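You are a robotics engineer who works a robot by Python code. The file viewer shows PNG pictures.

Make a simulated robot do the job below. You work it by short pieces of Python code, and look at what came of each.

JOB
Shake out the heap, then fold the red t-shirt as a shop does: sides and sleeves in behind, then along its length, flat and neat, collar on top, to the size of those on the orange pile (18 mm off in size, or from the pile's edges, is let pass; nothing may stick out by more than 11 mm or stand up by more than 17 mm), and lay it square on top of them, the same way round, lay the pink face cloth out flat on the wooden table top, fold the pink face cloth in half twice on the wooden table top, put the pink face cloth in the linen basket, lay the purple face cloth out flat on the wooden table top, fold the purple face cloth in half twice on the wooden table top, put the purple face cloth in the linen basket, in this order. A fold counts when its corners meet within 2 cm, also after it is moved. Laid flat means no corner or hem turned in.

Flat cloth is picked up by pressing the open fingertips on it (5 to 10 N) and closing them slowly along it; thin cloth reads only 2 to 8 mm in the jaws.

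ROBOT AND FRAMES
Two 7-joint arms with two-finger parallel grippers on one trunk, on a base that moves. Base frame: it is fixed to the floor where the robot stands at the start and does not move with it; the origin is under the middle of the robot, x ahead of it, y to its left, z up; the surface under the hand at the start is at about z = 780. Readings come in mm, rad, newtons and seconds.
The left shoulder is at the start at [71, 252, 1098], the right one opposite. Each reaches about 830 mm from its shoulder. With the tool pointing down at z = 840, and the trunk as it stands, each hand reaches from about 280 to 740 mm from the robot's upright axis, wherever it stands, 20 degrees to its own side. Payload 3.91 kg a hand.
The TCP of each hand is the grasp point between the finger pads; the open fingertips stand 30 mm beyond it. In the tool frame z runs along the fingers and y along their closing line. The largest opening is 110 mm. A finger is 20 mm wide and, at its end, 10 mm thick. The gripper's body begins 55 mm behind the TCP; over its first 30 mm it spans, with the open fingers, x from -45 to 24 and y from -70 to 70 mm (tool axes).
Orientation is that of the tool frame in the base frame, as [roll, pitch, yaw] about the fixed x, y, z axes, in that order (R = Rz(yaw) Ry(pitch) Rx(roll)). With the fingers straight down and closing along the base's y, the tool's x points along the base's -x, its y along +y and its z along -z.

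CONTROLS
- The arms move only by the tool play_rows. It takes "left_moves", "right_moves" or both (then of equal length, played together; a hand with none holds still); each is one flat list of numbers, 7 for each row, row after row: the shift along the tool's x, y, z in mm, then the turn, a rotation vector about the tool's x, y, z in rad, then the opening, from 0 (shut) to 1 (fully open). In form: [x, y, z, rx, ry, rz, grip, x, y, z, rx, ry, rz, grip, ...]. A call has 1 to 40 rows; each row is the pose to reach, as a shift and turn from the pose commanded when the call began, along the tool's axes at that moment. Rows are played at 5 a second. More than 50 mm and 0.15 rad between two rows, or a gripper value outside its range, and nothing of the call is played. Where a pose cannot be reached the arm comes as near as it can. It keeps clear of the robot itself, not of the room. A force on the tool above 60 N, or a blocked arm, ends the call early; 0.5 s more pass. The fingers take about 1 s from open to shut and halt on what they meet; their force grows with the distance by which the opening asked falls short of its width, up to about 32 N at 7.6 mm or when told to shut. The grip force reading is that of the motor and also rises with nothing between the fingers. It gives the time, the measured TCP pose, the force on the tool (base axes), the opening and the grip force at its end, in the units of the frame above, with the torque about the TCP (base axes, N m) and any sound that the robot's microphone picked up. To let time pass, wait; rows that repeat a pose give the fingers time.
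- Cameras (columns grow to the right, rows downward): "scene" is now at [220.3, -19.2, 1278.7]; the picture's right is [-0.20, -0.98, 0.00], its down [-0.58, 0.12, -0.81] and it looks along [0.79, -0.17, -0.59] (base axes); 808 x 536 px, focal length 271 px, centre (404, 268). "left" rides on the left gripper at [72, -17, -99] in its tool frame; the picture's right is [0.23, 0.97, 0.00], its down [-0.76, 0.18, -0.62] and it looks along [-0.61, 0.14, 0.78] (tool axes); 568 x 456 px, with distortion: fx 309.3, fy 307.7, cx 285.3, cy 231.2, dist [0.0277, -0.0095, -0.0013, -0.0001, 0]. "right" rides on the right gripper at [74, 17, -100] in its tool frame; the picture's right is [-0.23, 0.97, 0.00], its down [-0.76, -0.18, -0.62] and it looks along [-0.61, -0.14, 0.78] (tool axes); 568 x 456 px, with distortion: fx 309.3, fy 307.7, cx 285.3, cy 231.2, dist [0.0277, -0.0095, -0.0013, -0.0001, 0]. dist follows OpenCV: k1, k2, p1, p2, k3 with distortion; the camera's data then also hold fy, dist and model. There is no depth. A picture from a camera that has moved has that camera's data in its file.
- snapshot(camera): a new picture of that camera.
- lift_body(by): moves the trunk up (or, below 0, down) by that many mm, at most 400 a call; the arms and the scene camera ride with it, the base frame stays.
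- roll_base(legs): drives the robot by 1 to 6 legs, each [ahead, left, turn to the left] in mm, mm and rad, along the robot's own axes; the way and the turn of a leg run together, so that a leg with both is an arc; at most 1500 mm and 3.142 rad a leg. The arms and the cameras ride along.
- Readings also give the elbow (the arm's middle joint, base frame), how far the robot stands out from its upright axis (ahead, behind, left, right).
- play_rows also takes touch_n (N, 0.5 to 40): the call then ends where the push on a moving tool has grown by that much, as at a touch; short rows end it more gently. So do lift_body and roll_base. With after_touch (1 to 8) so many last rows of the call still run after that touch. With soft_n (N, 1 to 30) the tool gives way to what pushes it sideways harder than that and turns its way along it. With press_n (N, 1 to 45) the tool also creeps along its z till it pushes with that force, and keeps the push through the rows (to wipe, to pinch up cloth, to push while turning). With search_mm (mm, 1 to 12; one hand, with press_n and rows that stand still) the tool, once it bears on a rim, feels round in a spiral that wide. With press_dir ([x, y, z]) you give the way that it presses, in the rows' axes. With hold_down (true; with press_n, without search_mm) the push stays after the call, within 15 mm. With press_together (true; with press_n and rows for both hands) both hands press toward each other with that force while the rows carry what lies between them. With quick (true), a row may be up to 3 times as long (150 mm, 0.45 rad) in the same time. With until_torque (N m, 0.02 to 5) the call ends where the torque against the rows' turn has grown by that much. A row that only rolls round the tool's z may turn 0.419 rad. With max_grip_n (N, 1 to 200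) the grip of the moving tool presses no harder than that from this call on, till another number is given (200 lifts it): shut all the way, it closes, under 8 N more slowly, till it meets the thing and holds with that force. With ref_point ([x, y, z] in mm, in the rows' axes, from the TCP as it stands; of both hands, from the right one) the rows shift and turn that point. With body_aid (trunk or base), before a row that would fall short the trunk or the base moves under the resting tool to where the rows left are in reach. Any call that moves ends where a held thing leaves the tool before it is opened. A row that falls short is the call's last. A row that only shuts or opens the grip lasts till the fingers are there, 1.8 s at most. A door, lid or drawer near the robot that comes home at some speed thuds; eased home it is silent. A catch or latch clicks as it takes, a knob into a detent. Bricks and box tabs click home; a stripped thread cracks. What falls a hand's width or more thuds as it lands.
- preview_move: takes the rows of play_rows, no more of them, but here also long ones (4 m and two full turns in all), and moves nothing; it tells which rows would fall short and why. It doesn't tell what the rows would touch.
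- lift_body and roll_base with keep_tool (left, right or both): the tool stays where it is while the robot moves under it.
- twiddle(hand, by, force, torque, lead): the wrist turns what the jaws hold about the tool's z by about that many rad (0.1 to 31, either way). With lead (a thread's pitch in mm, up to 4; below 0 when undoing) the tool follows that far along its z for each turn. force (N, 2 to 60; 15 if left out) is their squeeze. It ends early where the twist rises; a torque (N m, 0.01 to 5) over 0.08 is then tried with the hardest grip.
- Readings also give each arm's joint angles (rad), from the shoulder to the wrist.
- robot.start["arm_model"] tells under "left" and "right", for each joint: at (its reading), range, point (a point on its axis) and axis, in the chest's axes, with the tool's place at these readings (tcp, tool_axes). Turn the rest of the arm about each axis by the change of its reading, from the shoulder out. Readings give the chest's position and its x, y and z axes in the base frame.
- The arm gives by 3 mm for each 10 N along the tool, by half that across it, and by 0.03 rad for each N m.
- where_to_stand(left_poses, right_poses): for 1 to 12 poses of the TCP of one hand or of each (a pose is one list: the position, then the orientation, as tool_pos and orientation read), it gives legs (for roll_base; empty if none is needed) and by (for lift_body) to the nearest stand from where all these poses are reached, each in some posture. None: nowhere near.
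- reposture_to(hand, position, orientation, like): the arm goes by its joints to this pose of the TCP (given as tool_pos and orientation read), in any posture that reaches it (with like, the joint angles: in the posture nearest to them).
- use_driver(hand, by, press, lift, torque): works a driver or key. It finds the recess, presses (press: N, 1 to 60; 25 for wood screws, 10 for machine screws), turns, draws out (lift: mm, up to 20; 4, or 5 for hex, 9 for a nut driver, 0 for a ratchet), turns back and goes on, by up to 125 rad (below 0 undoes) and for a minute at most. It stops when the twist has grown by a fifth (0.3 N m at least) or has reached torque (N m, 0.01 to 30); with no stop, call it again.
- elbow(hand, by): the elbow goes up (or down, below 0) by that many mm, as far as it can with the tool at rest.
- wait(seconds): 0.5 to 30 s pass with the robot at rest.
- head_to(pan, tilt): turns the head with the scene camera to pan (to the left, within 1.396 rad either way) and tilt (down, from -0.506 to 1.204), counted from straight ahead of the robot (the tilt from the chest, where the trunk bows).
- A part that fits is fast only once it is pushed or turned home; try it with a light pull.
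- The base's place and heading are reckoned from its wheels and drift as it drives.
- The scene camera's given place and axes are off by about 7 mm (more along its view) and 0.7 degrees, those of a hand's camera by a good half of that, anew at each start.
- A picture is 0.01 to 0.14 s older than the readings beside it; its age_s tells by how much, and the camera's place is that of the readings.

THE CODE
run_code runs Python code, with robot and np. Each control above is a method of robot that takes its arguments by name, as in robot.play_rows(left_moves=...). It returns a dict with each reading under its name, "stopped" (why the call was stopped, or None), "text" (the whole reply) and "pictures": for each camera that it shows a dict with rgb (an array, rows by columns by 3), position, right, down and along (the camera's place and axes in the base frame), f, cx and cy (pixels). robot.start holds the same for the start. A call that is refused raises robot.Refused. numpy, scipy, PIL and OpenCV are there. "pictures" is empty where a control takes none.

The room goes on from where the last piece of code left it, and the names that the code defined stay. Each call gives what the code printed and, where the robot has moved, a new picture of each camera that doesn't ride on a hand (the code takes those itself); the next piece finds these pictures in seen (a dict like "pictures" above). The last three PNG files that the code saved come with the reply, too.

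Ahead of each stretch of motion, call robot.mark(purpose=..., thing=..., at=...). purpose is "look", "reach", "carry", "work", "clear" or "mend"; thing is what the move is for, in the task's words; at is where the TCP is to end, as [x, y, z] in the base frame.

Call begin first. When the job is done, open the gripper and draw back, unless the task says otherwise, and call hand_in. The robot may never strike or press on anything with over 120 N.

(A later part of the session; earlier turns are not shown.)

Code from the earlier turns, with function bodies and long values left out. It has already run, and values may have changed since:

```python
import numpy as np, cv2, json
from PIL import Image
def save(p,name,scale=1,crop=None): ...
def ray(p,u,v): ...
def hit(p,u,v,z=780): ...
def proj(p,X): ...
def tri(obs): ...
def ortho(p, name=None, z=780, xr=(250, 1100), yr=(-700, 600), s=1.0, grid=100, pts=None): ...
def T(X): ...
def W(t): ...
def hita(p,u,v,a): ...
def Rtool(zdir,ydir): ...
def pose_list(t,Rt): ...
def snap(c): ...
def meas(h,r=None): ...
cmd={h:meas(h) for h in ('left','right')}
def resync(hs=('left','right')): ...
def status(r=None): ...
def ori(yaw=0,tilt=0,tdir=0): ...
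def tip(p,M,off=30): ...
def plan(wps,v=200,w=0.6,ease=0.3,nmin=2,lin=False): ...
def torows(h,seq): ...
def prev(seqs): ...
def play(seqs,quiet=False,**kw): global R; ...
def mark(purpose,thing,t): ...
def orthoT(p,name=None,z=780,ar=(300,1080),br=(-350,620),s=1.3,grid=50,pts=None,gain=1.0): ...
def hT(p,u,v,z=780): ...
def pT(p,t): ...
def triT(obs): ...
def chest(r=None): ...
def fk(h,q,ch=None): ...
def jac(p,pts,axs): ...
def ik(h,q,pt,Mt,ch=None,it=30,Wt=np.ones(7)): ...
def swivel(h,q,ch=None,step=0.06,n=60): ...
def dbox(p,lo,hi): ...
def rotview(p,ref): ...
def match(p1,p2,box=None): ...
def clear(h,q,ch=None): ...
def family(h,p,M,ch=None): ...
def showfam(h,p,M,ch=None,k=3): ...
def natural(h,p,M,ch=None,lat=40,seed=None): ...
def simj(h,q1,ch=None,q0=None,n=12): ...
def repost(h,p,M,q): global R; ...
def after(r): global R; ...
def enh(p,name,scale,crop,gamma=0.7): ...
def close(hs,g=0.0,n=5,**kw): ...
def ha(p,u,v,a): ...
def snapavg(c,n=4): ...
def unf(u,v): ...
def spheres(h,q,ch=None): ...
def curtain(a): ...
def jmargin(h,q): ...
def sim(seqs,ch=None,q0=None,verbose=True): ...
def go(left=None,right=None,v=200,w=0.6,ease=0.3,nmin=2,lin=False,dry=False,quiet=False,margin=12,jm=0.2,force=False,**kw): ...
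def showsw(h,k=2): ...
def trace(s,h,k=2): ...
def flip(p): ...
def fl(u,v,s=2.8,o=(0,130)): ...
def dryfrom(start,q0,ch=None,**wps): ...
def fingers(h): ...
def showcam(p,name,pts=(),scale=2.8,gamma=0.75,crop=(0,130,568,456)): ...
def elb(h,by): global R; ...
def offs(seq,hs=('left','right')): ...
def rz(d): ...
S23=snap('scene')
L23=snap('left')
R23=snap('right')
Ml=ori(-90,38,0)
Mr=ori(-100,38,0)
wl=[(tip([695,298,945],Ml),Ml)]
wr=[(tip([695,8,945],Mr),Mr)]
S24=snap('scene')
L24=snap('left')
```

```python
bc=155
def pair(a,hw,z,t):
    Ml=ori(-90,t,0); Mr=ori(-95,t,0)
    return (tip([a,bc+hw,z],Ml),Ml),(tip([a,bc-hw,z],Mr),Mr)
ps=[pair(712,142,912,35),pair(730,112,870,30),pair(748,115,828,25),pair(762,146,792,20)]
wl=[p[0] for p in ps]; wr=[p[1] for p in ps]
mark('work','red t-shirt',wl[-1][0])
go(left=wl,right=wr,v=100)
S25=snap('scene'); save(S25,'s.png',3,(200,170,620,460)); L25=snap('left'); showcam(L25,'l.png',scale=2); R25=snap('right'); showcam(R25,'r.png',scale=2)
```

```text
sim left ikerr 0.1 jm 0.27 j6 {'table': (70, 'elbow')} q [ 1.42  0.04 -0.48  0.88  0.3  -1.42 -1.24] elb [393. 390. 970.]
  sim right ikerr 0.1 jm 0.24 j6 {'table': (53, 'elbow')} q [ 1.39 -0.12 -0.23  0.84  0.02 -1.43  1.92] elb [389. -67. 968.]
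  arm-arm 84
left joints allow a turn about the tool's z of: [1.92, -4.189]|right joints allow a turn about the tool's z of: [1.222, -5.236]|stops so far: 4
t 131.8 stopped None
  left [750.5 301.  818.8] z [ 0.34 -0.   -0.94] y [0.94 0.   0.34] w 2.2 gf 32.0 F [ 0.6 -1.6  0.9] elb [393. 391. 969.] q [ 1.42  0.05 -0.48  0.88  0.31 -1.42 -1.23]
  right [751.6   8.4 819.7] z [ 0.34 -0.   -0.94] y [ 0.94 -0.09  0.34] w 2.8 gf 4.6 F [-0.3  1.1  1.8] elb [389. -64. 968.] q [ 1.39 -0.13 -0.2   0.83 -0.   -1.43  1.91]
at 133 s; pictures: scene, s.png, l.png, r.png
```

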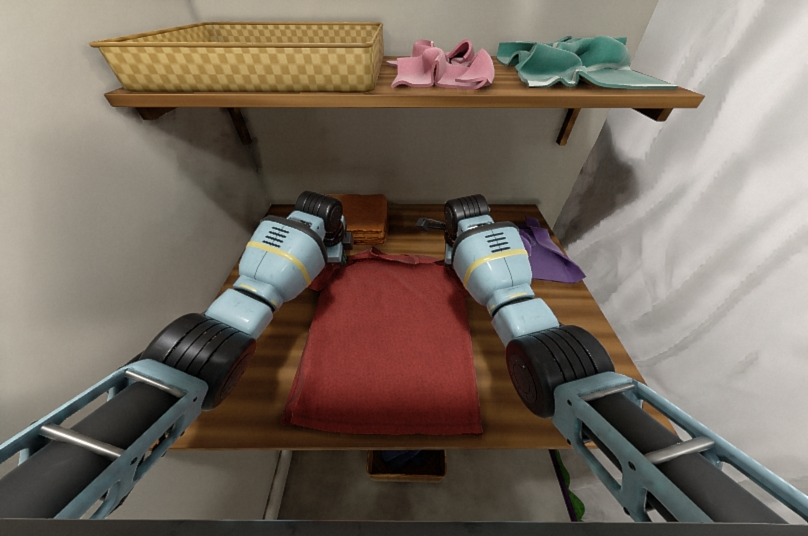

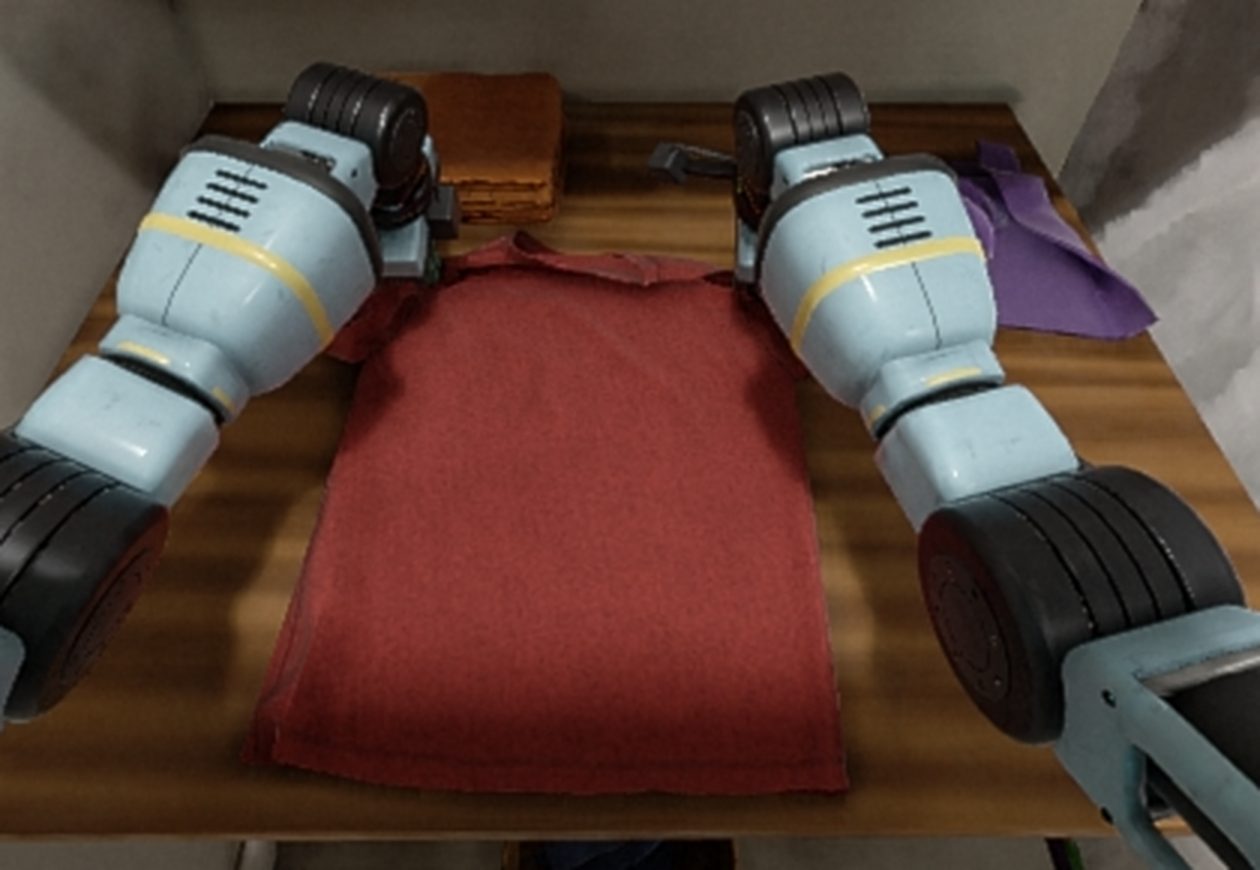

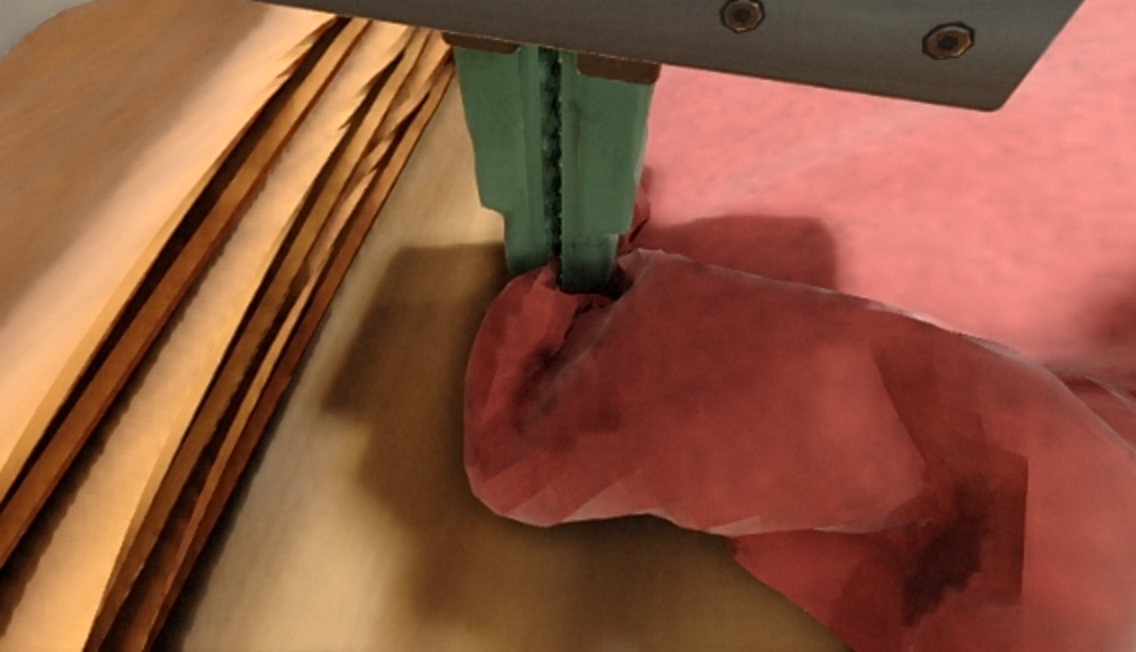

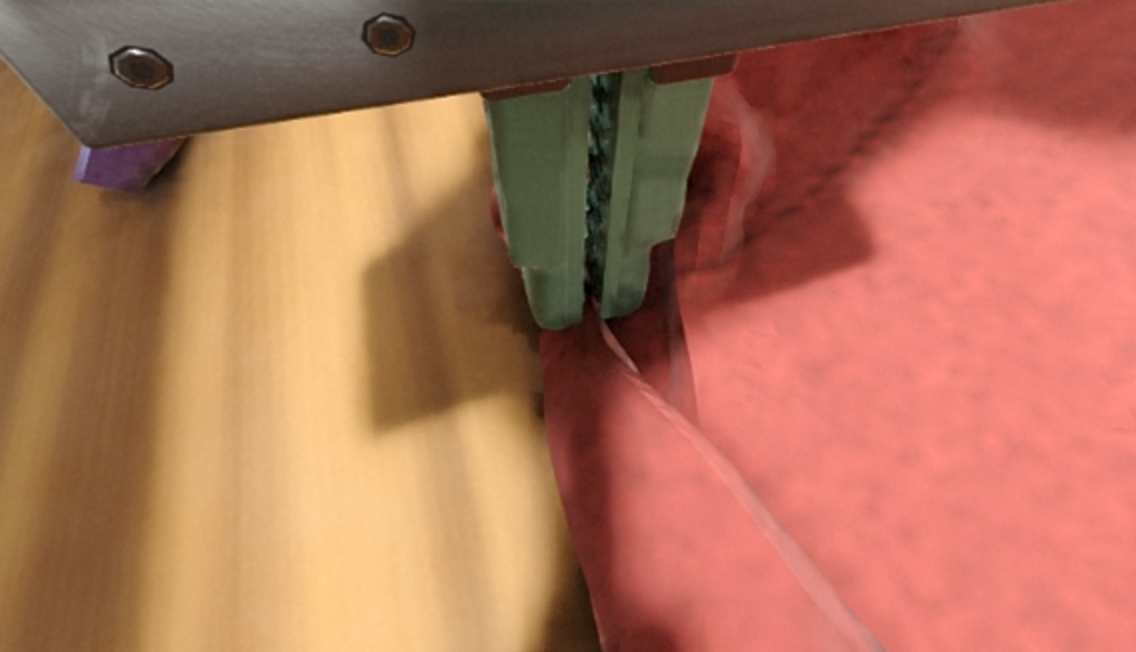

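```python
ps=[pair(778,147,800,22),pair(798,147,795,24)]
wl=[p[0] for p in ps]; wr=[p[1] for p in ps]
mark('work','red t-shirt',wl[-1][0])
go(left=wl,right=wr,v=60)
S26=snap('scene'); save(S26,'s.png',3,(200,170,620,460)); L26=snap('left'); showcam(L26,'l.png',scale=2); R26=snap('right'); showcam(R26,'r.png',scale=2)
```

```text
sim left ikerr 0.2 jm 0.4 j2 {'table': (69, 'body')} q [ 1.52 -0.   -0.48  0.64  0.3  -1.24 -1.28] elb [ 409.  375. 1002.]
  sim right ikerr 0.2 jm 0.26 j2 {'table': (68, 'body')} q [ 1.52 -0.15 -0.2   0.58 -0.   -1.23  1.91] elb [ 408.  -60. 1005.]
  arm-arm 151
left joints allow a turn about the tool's z of: [1.92, -4.538]|right joints allow a turn about the tool's z of: [1.222, -5.236]|stops so far: 4
t 134.4 stopped None
  left [784.5 302.1 820.2] z [ 0.4   0.   -0.92] y [0.92 0.   0.4 ] w 2.2 gf 32.5 F [ 0.4 -1.2  0. ] elb [ 408.  375. 1000.] q [ 1.52 -0.   -0.48  0.64  0.3  -1.24 -1.27]
  right [784.9   7.3 819.8] z [ 0.4  -0.   -0.92] y [ 0.91 -0.09  0.4 ] w 2.8 gf 4.7 F [-0.2 -0.2  0. ] elb [ 407.  -60. 1004.] q [ 1.52 -0.15 -0.19  0.57 -0.   -1.23  1.91]
at 135 s; pictures: scene, s.png, l.png, r.png
```

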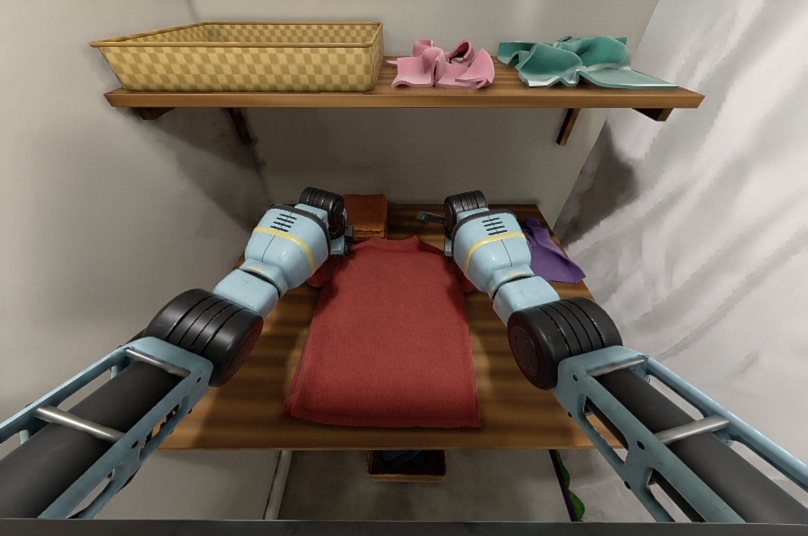

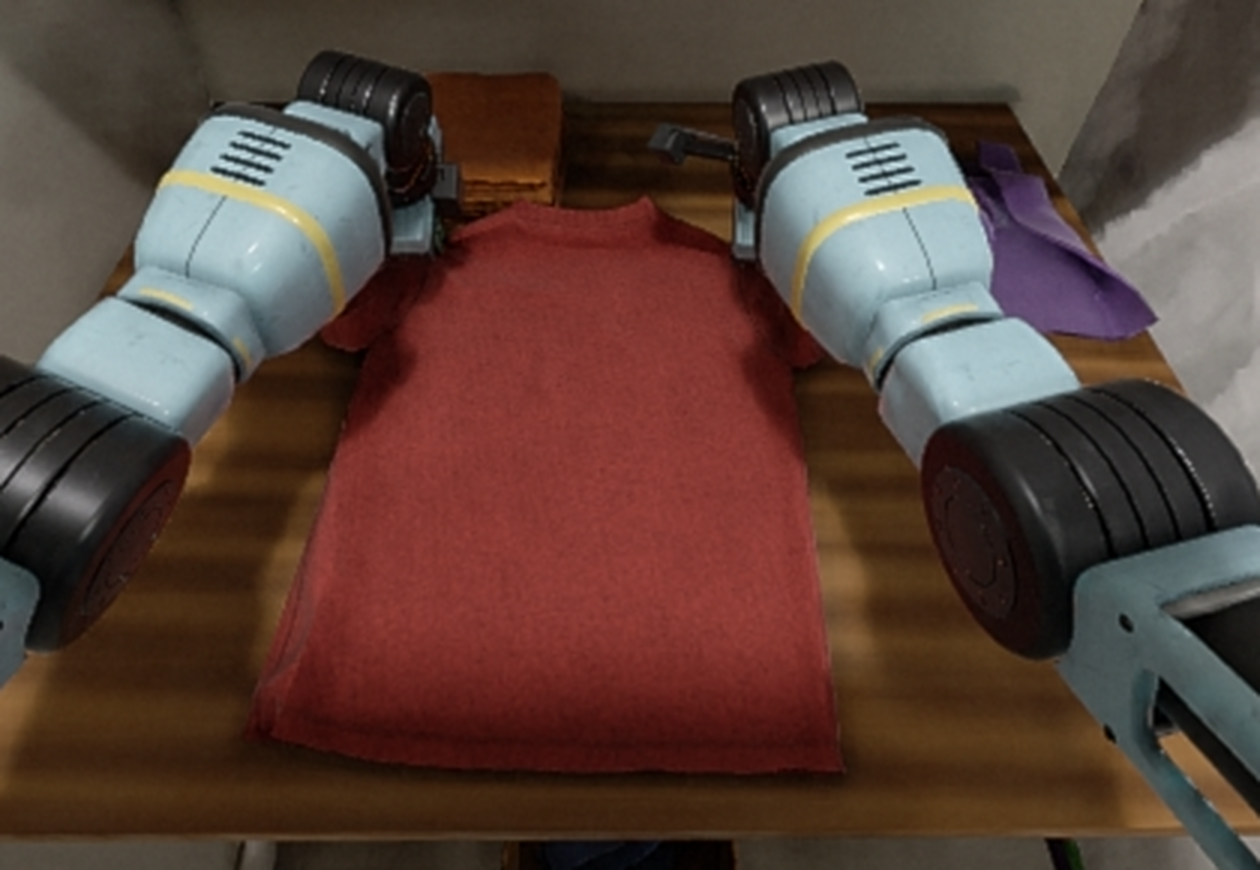

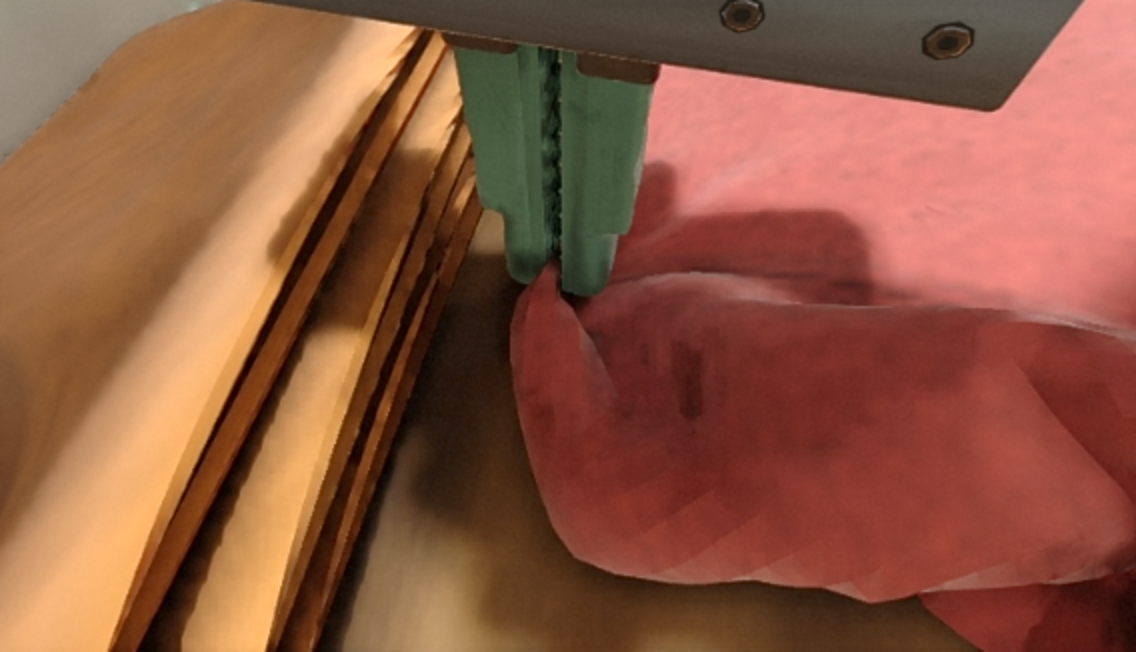

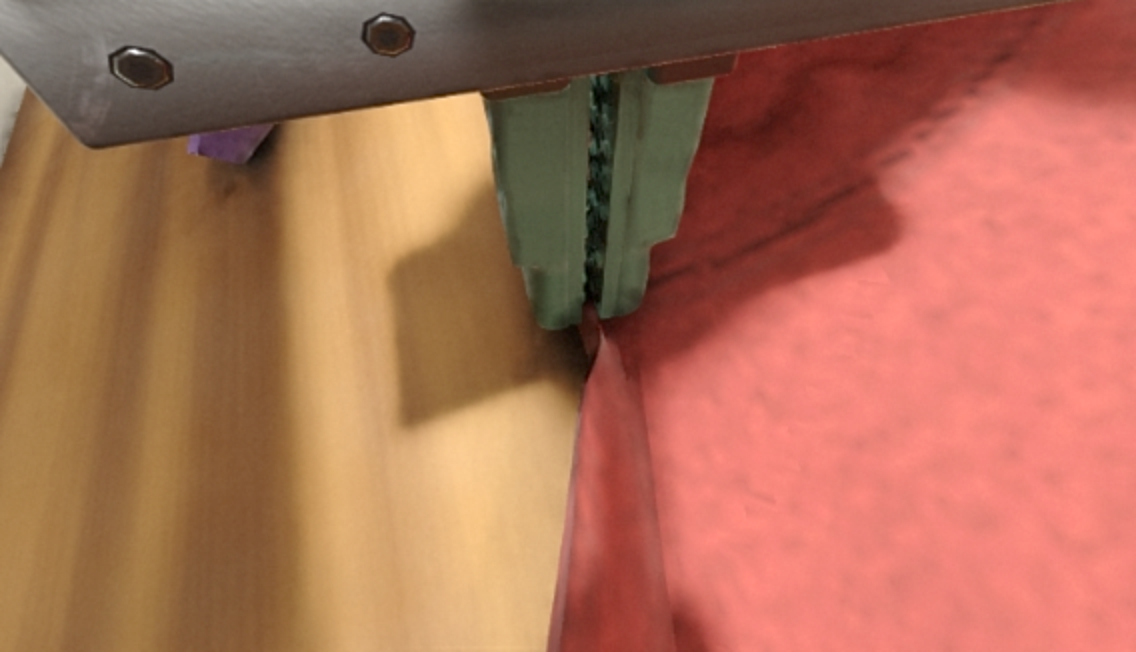

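```python
mark('clear','red t-shirt',cmd['left'][0])
close(['left','right'],g=0.2,n=1,quiet=True)
p1=pair(808,150,815,26)
wl=[p1[0]+(0.22,),([760,340,900],ori(-55,28,0),0.5),([680,400,915],ori(0,35,0),0.8)]
wr=[p1[1]+(0.22,),([760,-30,900],ori(-55,28,0),0.5),([680,-85,915],ori(0,35,0),0.8)]
mark('reach','red t-shirt',wl[-1][0])
go(left=wl,right=wr)
S27=snapavg('scene',3); L27=snapavg('left',2); R27=snapavg('right',2)
orthoT(S27,'o.png',z=784,ar=(330,900),br=(-200,520),s=2); showcam(L27,'l.png',scale=2.4); showcam(R27,'r.png',scale=2.4)
```

```text
left joints allow a turn about the tool's z of: [1.92, -4.538]|right joints allow a turn about the tool's z of: [1.222, -5.236]|stops so far: 4
  sim left ikerr 0.1 jm 0.31 j6 {'shelf': (51, 'wrist'), 'table': (32, 'elbow')} q [ 1.08  0.04 -0.01  1.68  0.04 -1.69  0.01] elb [323. 402. 887.]
  sim right ikerr 0.1 jm 0.26 j2 {'shelf': (51, 'wrist'), 'table': (66, 'elbow')} q [ 1.19  0.37 -0.49  1.69  0.38 -1.62  0.5 ] elb [ 337. -222.  923.]
  arm-arm 156
left joints allow a turn about the tool's z of: [3.84, -1.222]|right joints allow a turn about the tool's z of: [2.793, -4.189]|stops so far: 4
t 139.5 stopped None
  left [679.4 399.4 913.5] z [ 0.57  0.   -0.82] y [0. 1. 0.] w 87.0 gf 0.0 F [ 0.9 -1.2 -0.2] elb [323. 403. 886.] q [ 1.08  0.04 -0.01  1.69  0.04 -1.7   0.01]
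  right [678.8 -84.9 913.2] z [ 0.57 -0.   -0.82] y [0. 1. 0.] w 86.5 gf 0.1 F [-0.  -0.2 -0.8] elb [ 338. -231.  926.] q [ 1.2   0.4  -0.52  1.7   0.41 -1.61  0.54]
at 140 s; pictures: scene, o.png, l.png, r.png
```

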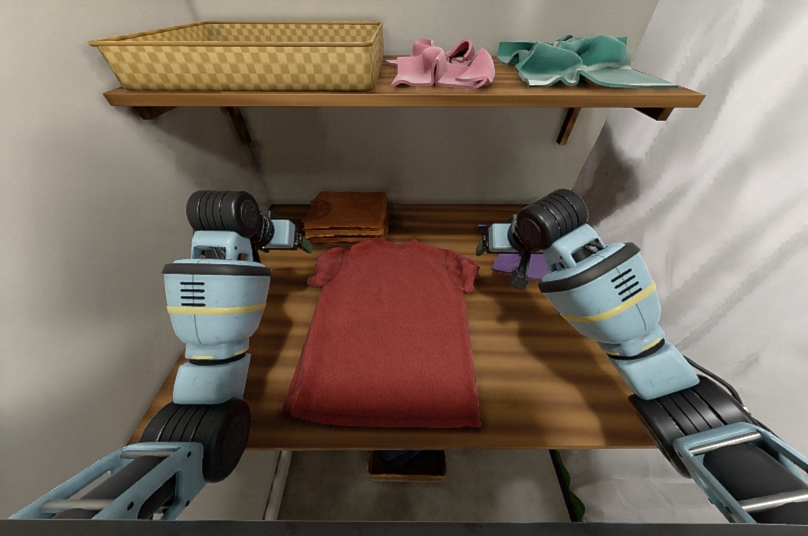

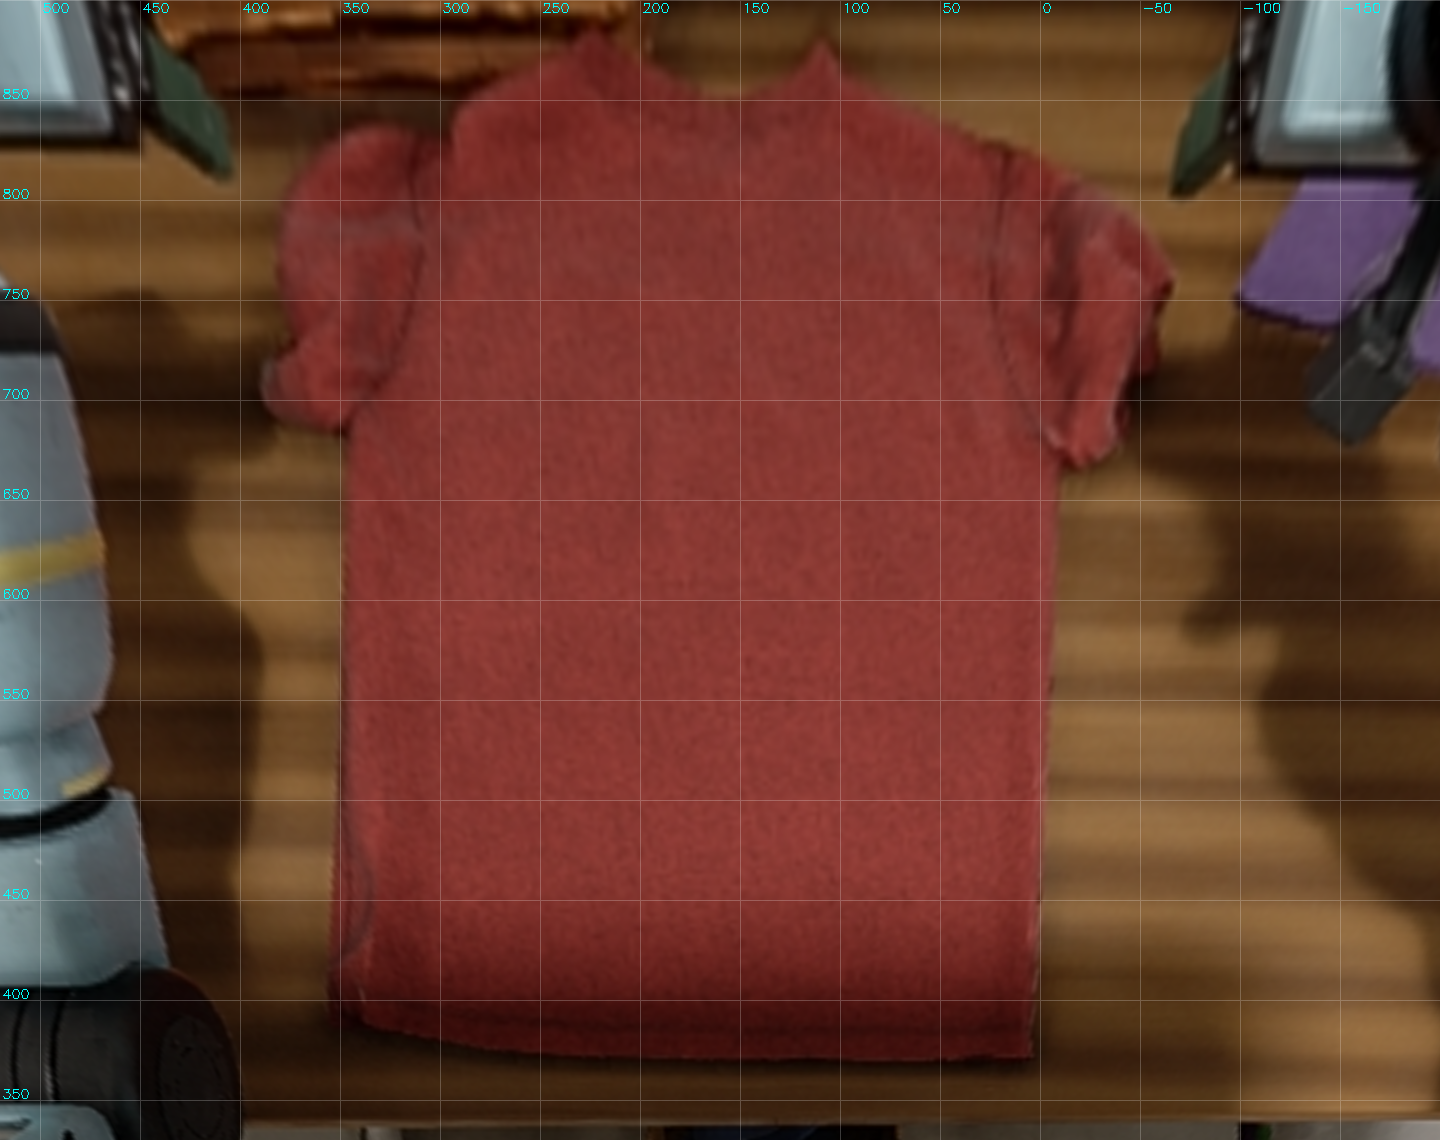

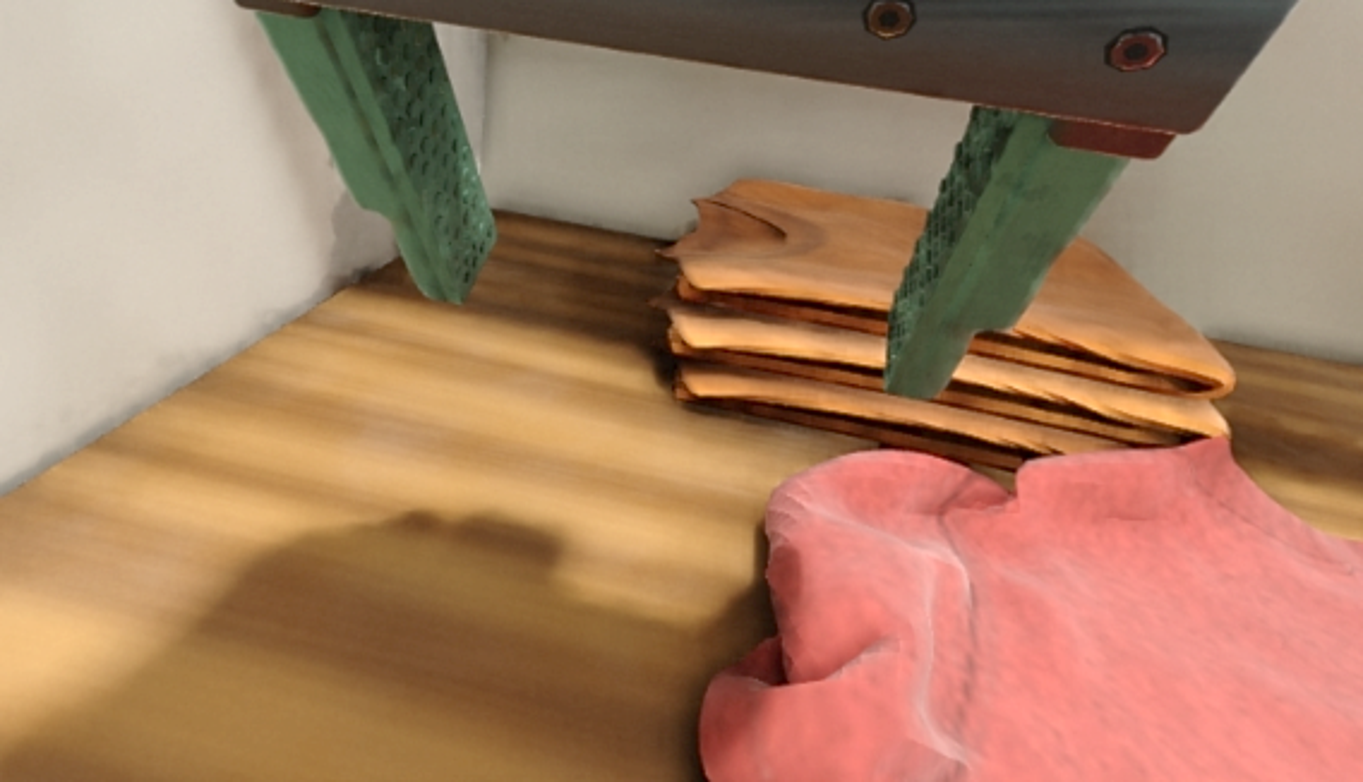

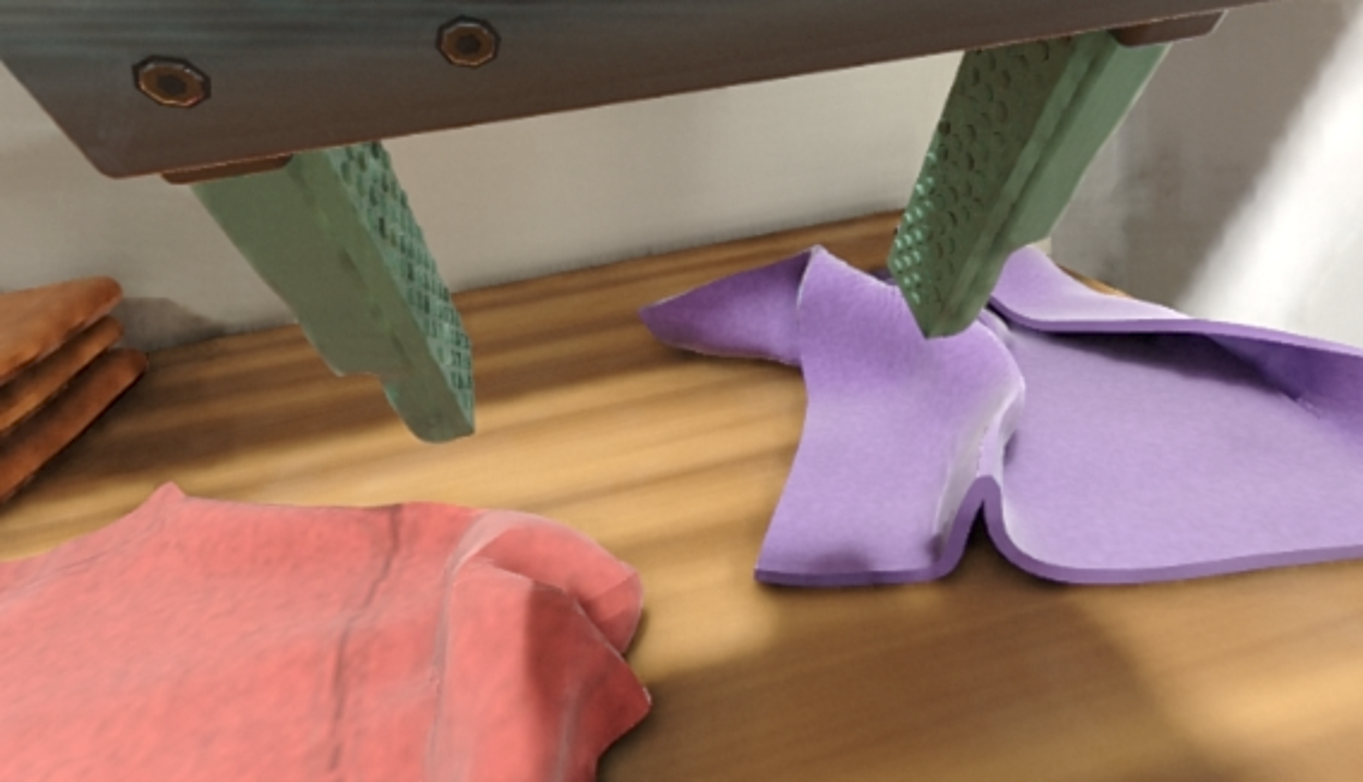

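```python
enh(S27,'c1.png',10,(290,180,400,255),0.6)
showcam(L27,'c2.png',scale=5,crop=(260,190,530,335),gamma=0.65)
showcam(L23,'c3.png',scale=4,crop=(0,250,260,456),gamma=0.65)
```

```text
at 140 s; pictures: c1.png, c2.png, c3.png
```

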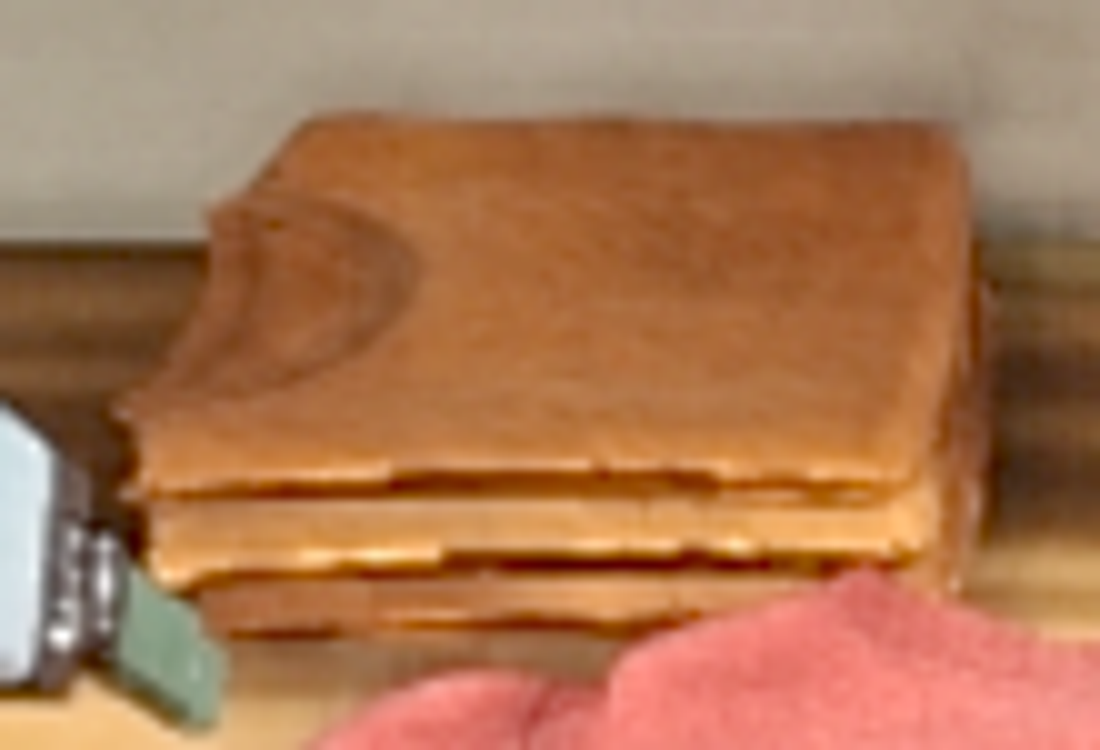

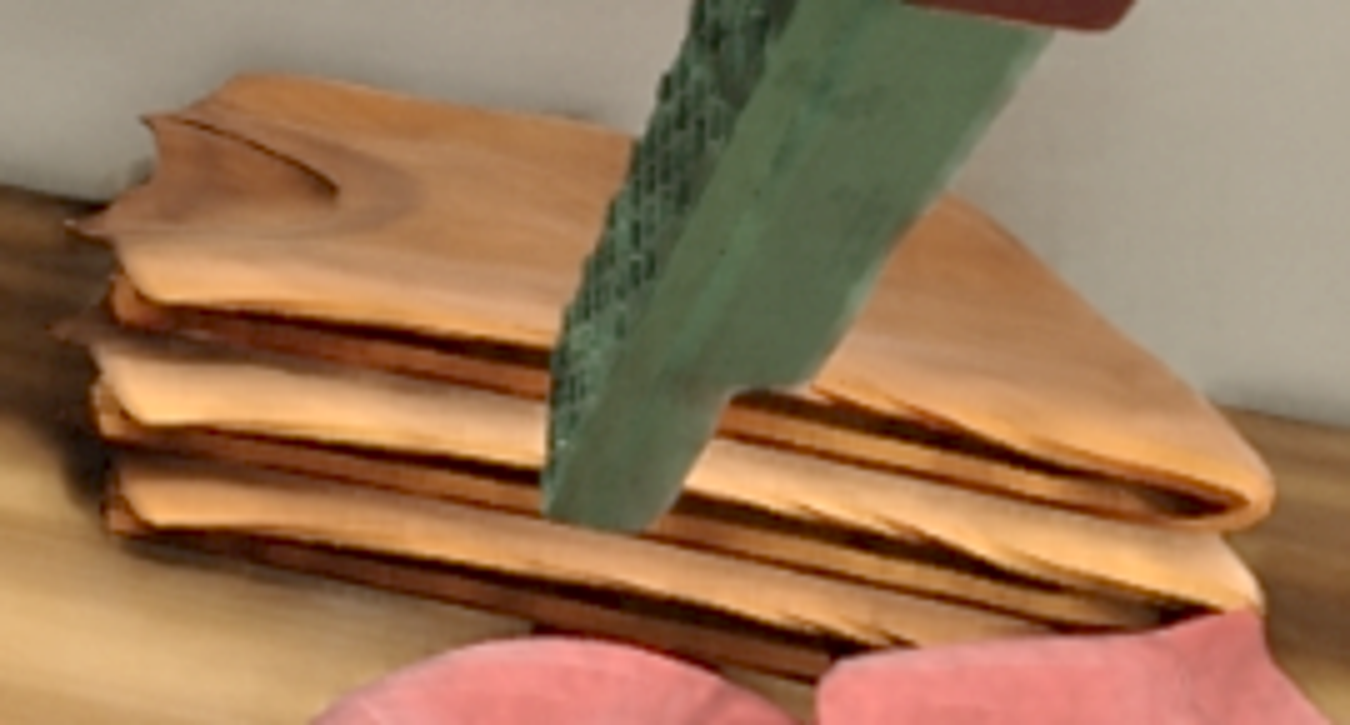

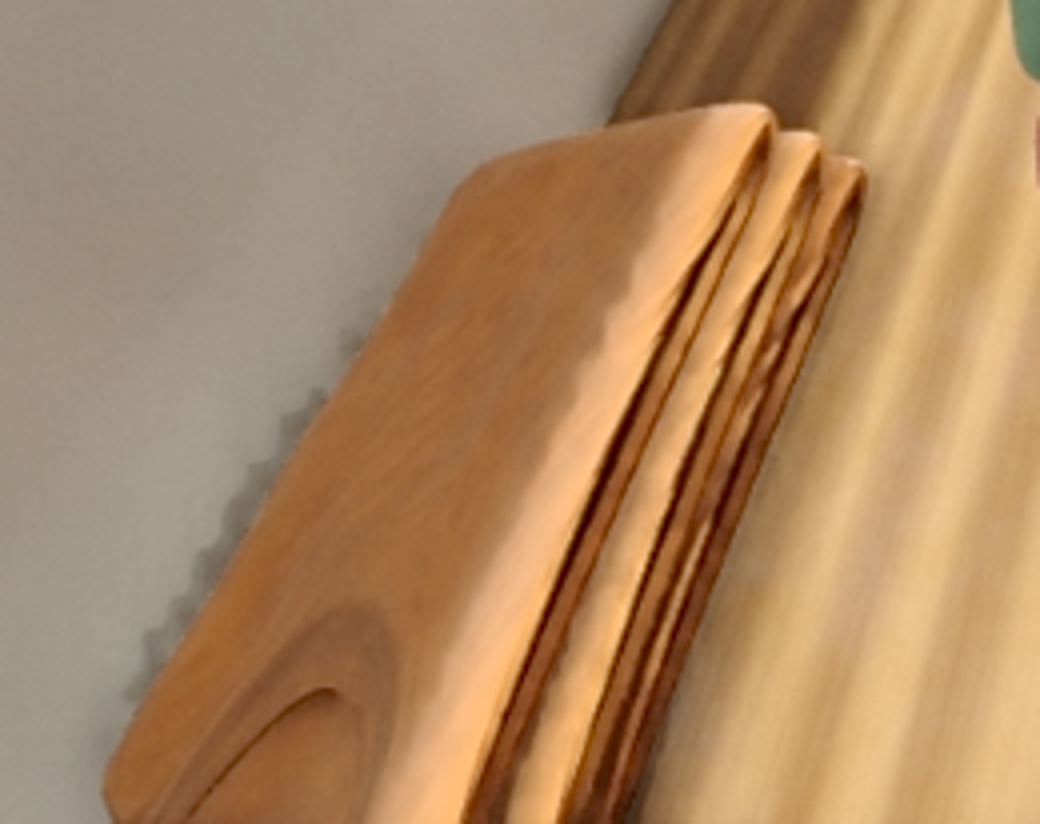

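```python
f27=lambda u,v: unf(260+u/5-.5,190+v/5-.5); s27=lambda u,v:(290+u/10-.5,180+v/10-.5); f23=lambda u,v: unf(u/4-.5,250+v/4-.5)
print('far tip',triT([(L27,*f27(142,120)),(S27,*s27(207,207))]))
print('near tip',triT([(L27,*f27(67,222)),(S27,*s27(110,408))]))
print('neck bottom',triT([(L27,*f27(338,190)),(L23,*f23(328,690))]))
print('band bottom',triT([(L27,*f27(428,192)),(L23,*f23(358,600)),(S27,*s27(422,268))]))
print('NR',triT([(L27,*f27(1270,490)),(L23,*f23(772,115))]))
print('NL',triT([(L27,*f27(160,300)),(S27,*s27(150,490))]))
ims=[orthoT(p,z=845,ar=(800,1100),br=(150,480),s=2.2,grid=50,gain=g) for p,g in ((S27,2),(L27,1.3),(L23,1.3),(S23,2))]
Image.fromarray(np.vstack([np.hstack(ims[:2]),np.hstack(ims[2:])])).save('o.png')
```

```text
far tip (array([1013.3,  443.8,  829.7]), [0.0, 0.0])
near tip (array([896.8, 442.5, 834.4]), [0.4, 0.4])
neck bottom (array([860.7, 372.3, 863.4]), [10.1, 10.1])
band bottom (array([939.8, 352.5, 842.5]), [8.0, 16.8, 11.0])
NR (array([850.8, 194.6, 833.9]), [15.3, 15.3])
NL (array([847. , 414.5, 840.9]), [2.3, 2.3])
at 140 s; pictures: o.png
```

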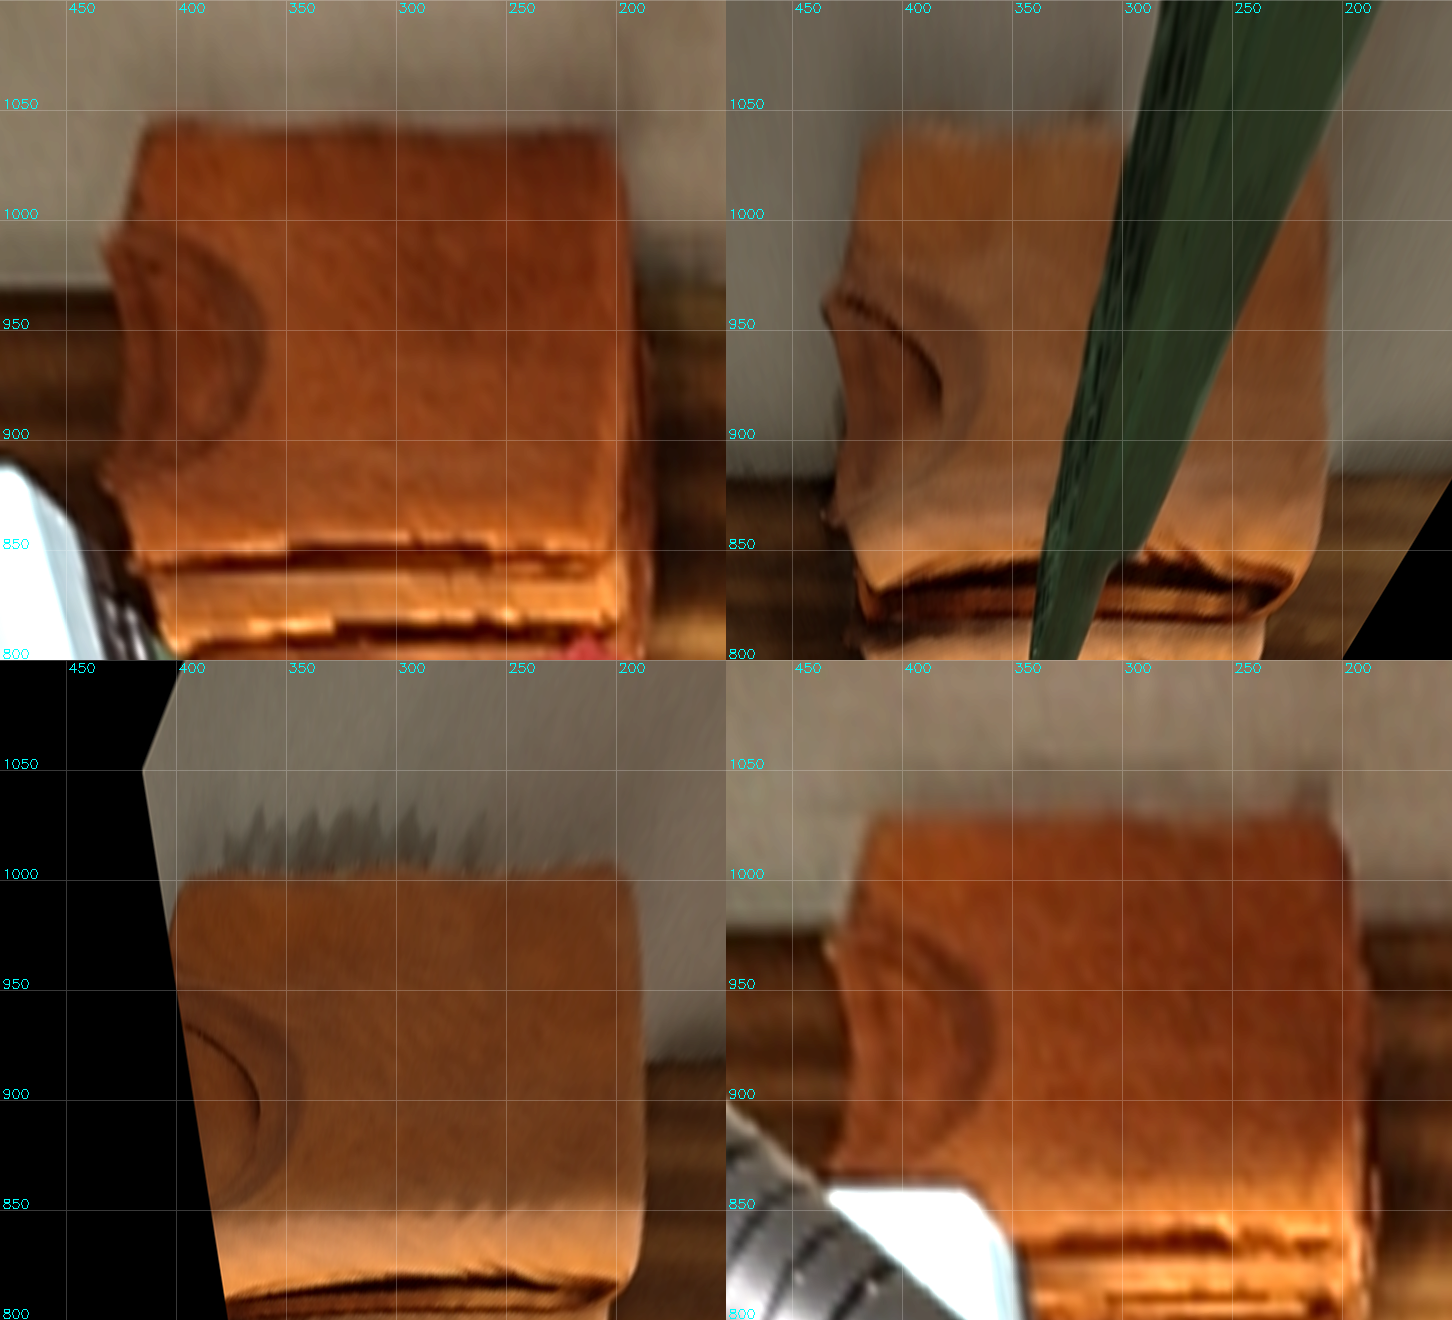

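```python
from scipy.optimize import least_squares
G=globals()
segs={0:['S','S1'],1:['S2','S3','L2','L3'],2:['S6','S7','S8','L5','L6','R7','R8'],3:['S10','S11','L10','L11','R11','L12','R12','R14','L15','L16','L18','S19','R15','R19'],4:['S22','R22','S21'],5:['S23','L23','R23','S24','L24','L25','L26','S27','L27','R27','R26']}
views=[(n,G[n],k,{'S':0,'L':1,'R':2}[n[0]]) for k,v in segs.items() for n in v]
def smask(p,cam):
    hsv=cv2.cvtColor(p['rgb'],cv2.COLOR_RGB2HSV).astype(int); H,Sa,V=hsv[...,0],hsv[...,1],hsv[...,2]
    red=((H<5)|(H>174))&(Sa>90)
    blue=(H>85)&(H<112)&(Sa>30); green=(H>45)&(H<85)&(Sa>40)&(cam>0); dark=(Sa<45)&(V<110)
    m=red|blue|green|(dark&(cam>0))
    m=cv2.morphologyEx(m.astype(np.uint8),cv2.MORPH_OPEN,np.ones((3,3)))
    m=cv2.dilate(m,np.ones((9,9)))>0
    if cam>0: m[265:]=True
    return ~m
# plane-warped matching on the table top (static wood grain, purple cloth edges) by phase/ECC is weak; try SIFT tracks first
sift=cv2.SIFT_create(contrastThreshold=0.01); KP={}
for n,p,k,c in views:
    g=cv2.resize(cv2.cvtColor(p['rgb'],cv2.COLOR_RGB2GRAY),None,fx=2,fy=2,interpolation=cv2.INTER_CUBIC)
    m=cv2.resize(smask(p,c).astype(np.uint8)*255,None,fx=2,fy=2,interpolation=cv2.INTER_NEAREST)
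    kp,d=sift.detectAndCompute(g,m); KP[n]=(np.array([(x.pt[0]/2-.25,x.pt[1]/2-.25) for x in kp]),d)
M_=[]
for i,(n1,p1,k1,c1) in enumerate(views):
    for j in range(i+1,len(views)):
        n2,p2,k2,c2=views[j]
        if np.linalg.norm(p1['position']-p2['position'])<40 or KP[n1][1] is None or KP[n2][1] is None: continue
        cnt=0
        for mm in cv2.BFMatcher().knnMatch(KP[n1][1],KP[n2][1],k=2):
            if len(mm)==2 and mm[0].distance<0.72*mm[1].distance:
                a=KP[n1][0][mm[0].queryIdx]; b=KP[n2][0][mm[0].trainIdx]
                X,e=triT([(p1,*a),(p2,*b)])
                if max(e)<15 and 330<X[0]<1120 and -400<X[1]<650 and 740<X[2]<1320 and (X[2]<900 or X[0]>700): M_.append((i,j,a,b,X)); cnt+=1
print(len(M_))
from collections import Counter
print(Counter((views[m[0]][0][0],views[m[1]][0][0]) for m in M_))
print(Counter((views[m[0]][0],views[m[1]][0]) for m in M_ if views[m[0]][3] or views[m[1]][3]).most_common(40))
```

```text
6033
Counter({('S', 'S'): 4761, ('S', 'R'): 433, ('R', 'R'): 242, ('S', 'L'): 211, ('L', 'L'): 137, ('R', 'L'): 128, ('L', 'R'): 60, ('R', 'S'): 55, ('L', 'S'): 6})
[(('R7', 'R11'), 33), (('S3', 'R11'), 26), (('S', 'R11'), 25), (('S2', 'R11'), 25), (('R7', 'R23'), 25), (('R7', 'R27'), 25), (('S1', 'R11'), 20), (('S1', 'R7'), 19), (('S3', 'R7'), 19), (('S', 'R7'), 18), (('R11', 'R23'), 18), (('R11', 'R27'), 18), (('L18', 'L23'), 18), (('S2', 'R7'), 17), (('S2', 'L2'), 16), (('R11', 'R14'), 16), (('R14', 'R15'), 16), (('R7', 'R22'), 14), (('L23', 'L24'), 14), (('R11', 'R22'), 13), (('R14', 'L27'), 13), (('L18', 'R15'), 13), (('L23', 'L25'), 13), (('S10', 'R11'), 12), (('R14', 'L23'), 11), (('S2', 'R22'), 10), (('L18', 'L24'), 10), (('L23', 'L26'), 10), (('S1', 'L18'), 9), (('S1', 'R22'), 9), (('R7', 'L18'), 9), (('R14',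 'L24'), 9), (('S7', 'R19'), 8), (('S8', 'R7'), 8), (('R7', 'S10'), 8), (('R7', 'L24'), 8), (('R14', 'L18'), 8), (('L23', 'L27'), 8), (('L25', 'L27'), 8), (('L26', 'L27'), 8)]
at 140 s; pictures: none, as the robot has not moved
```

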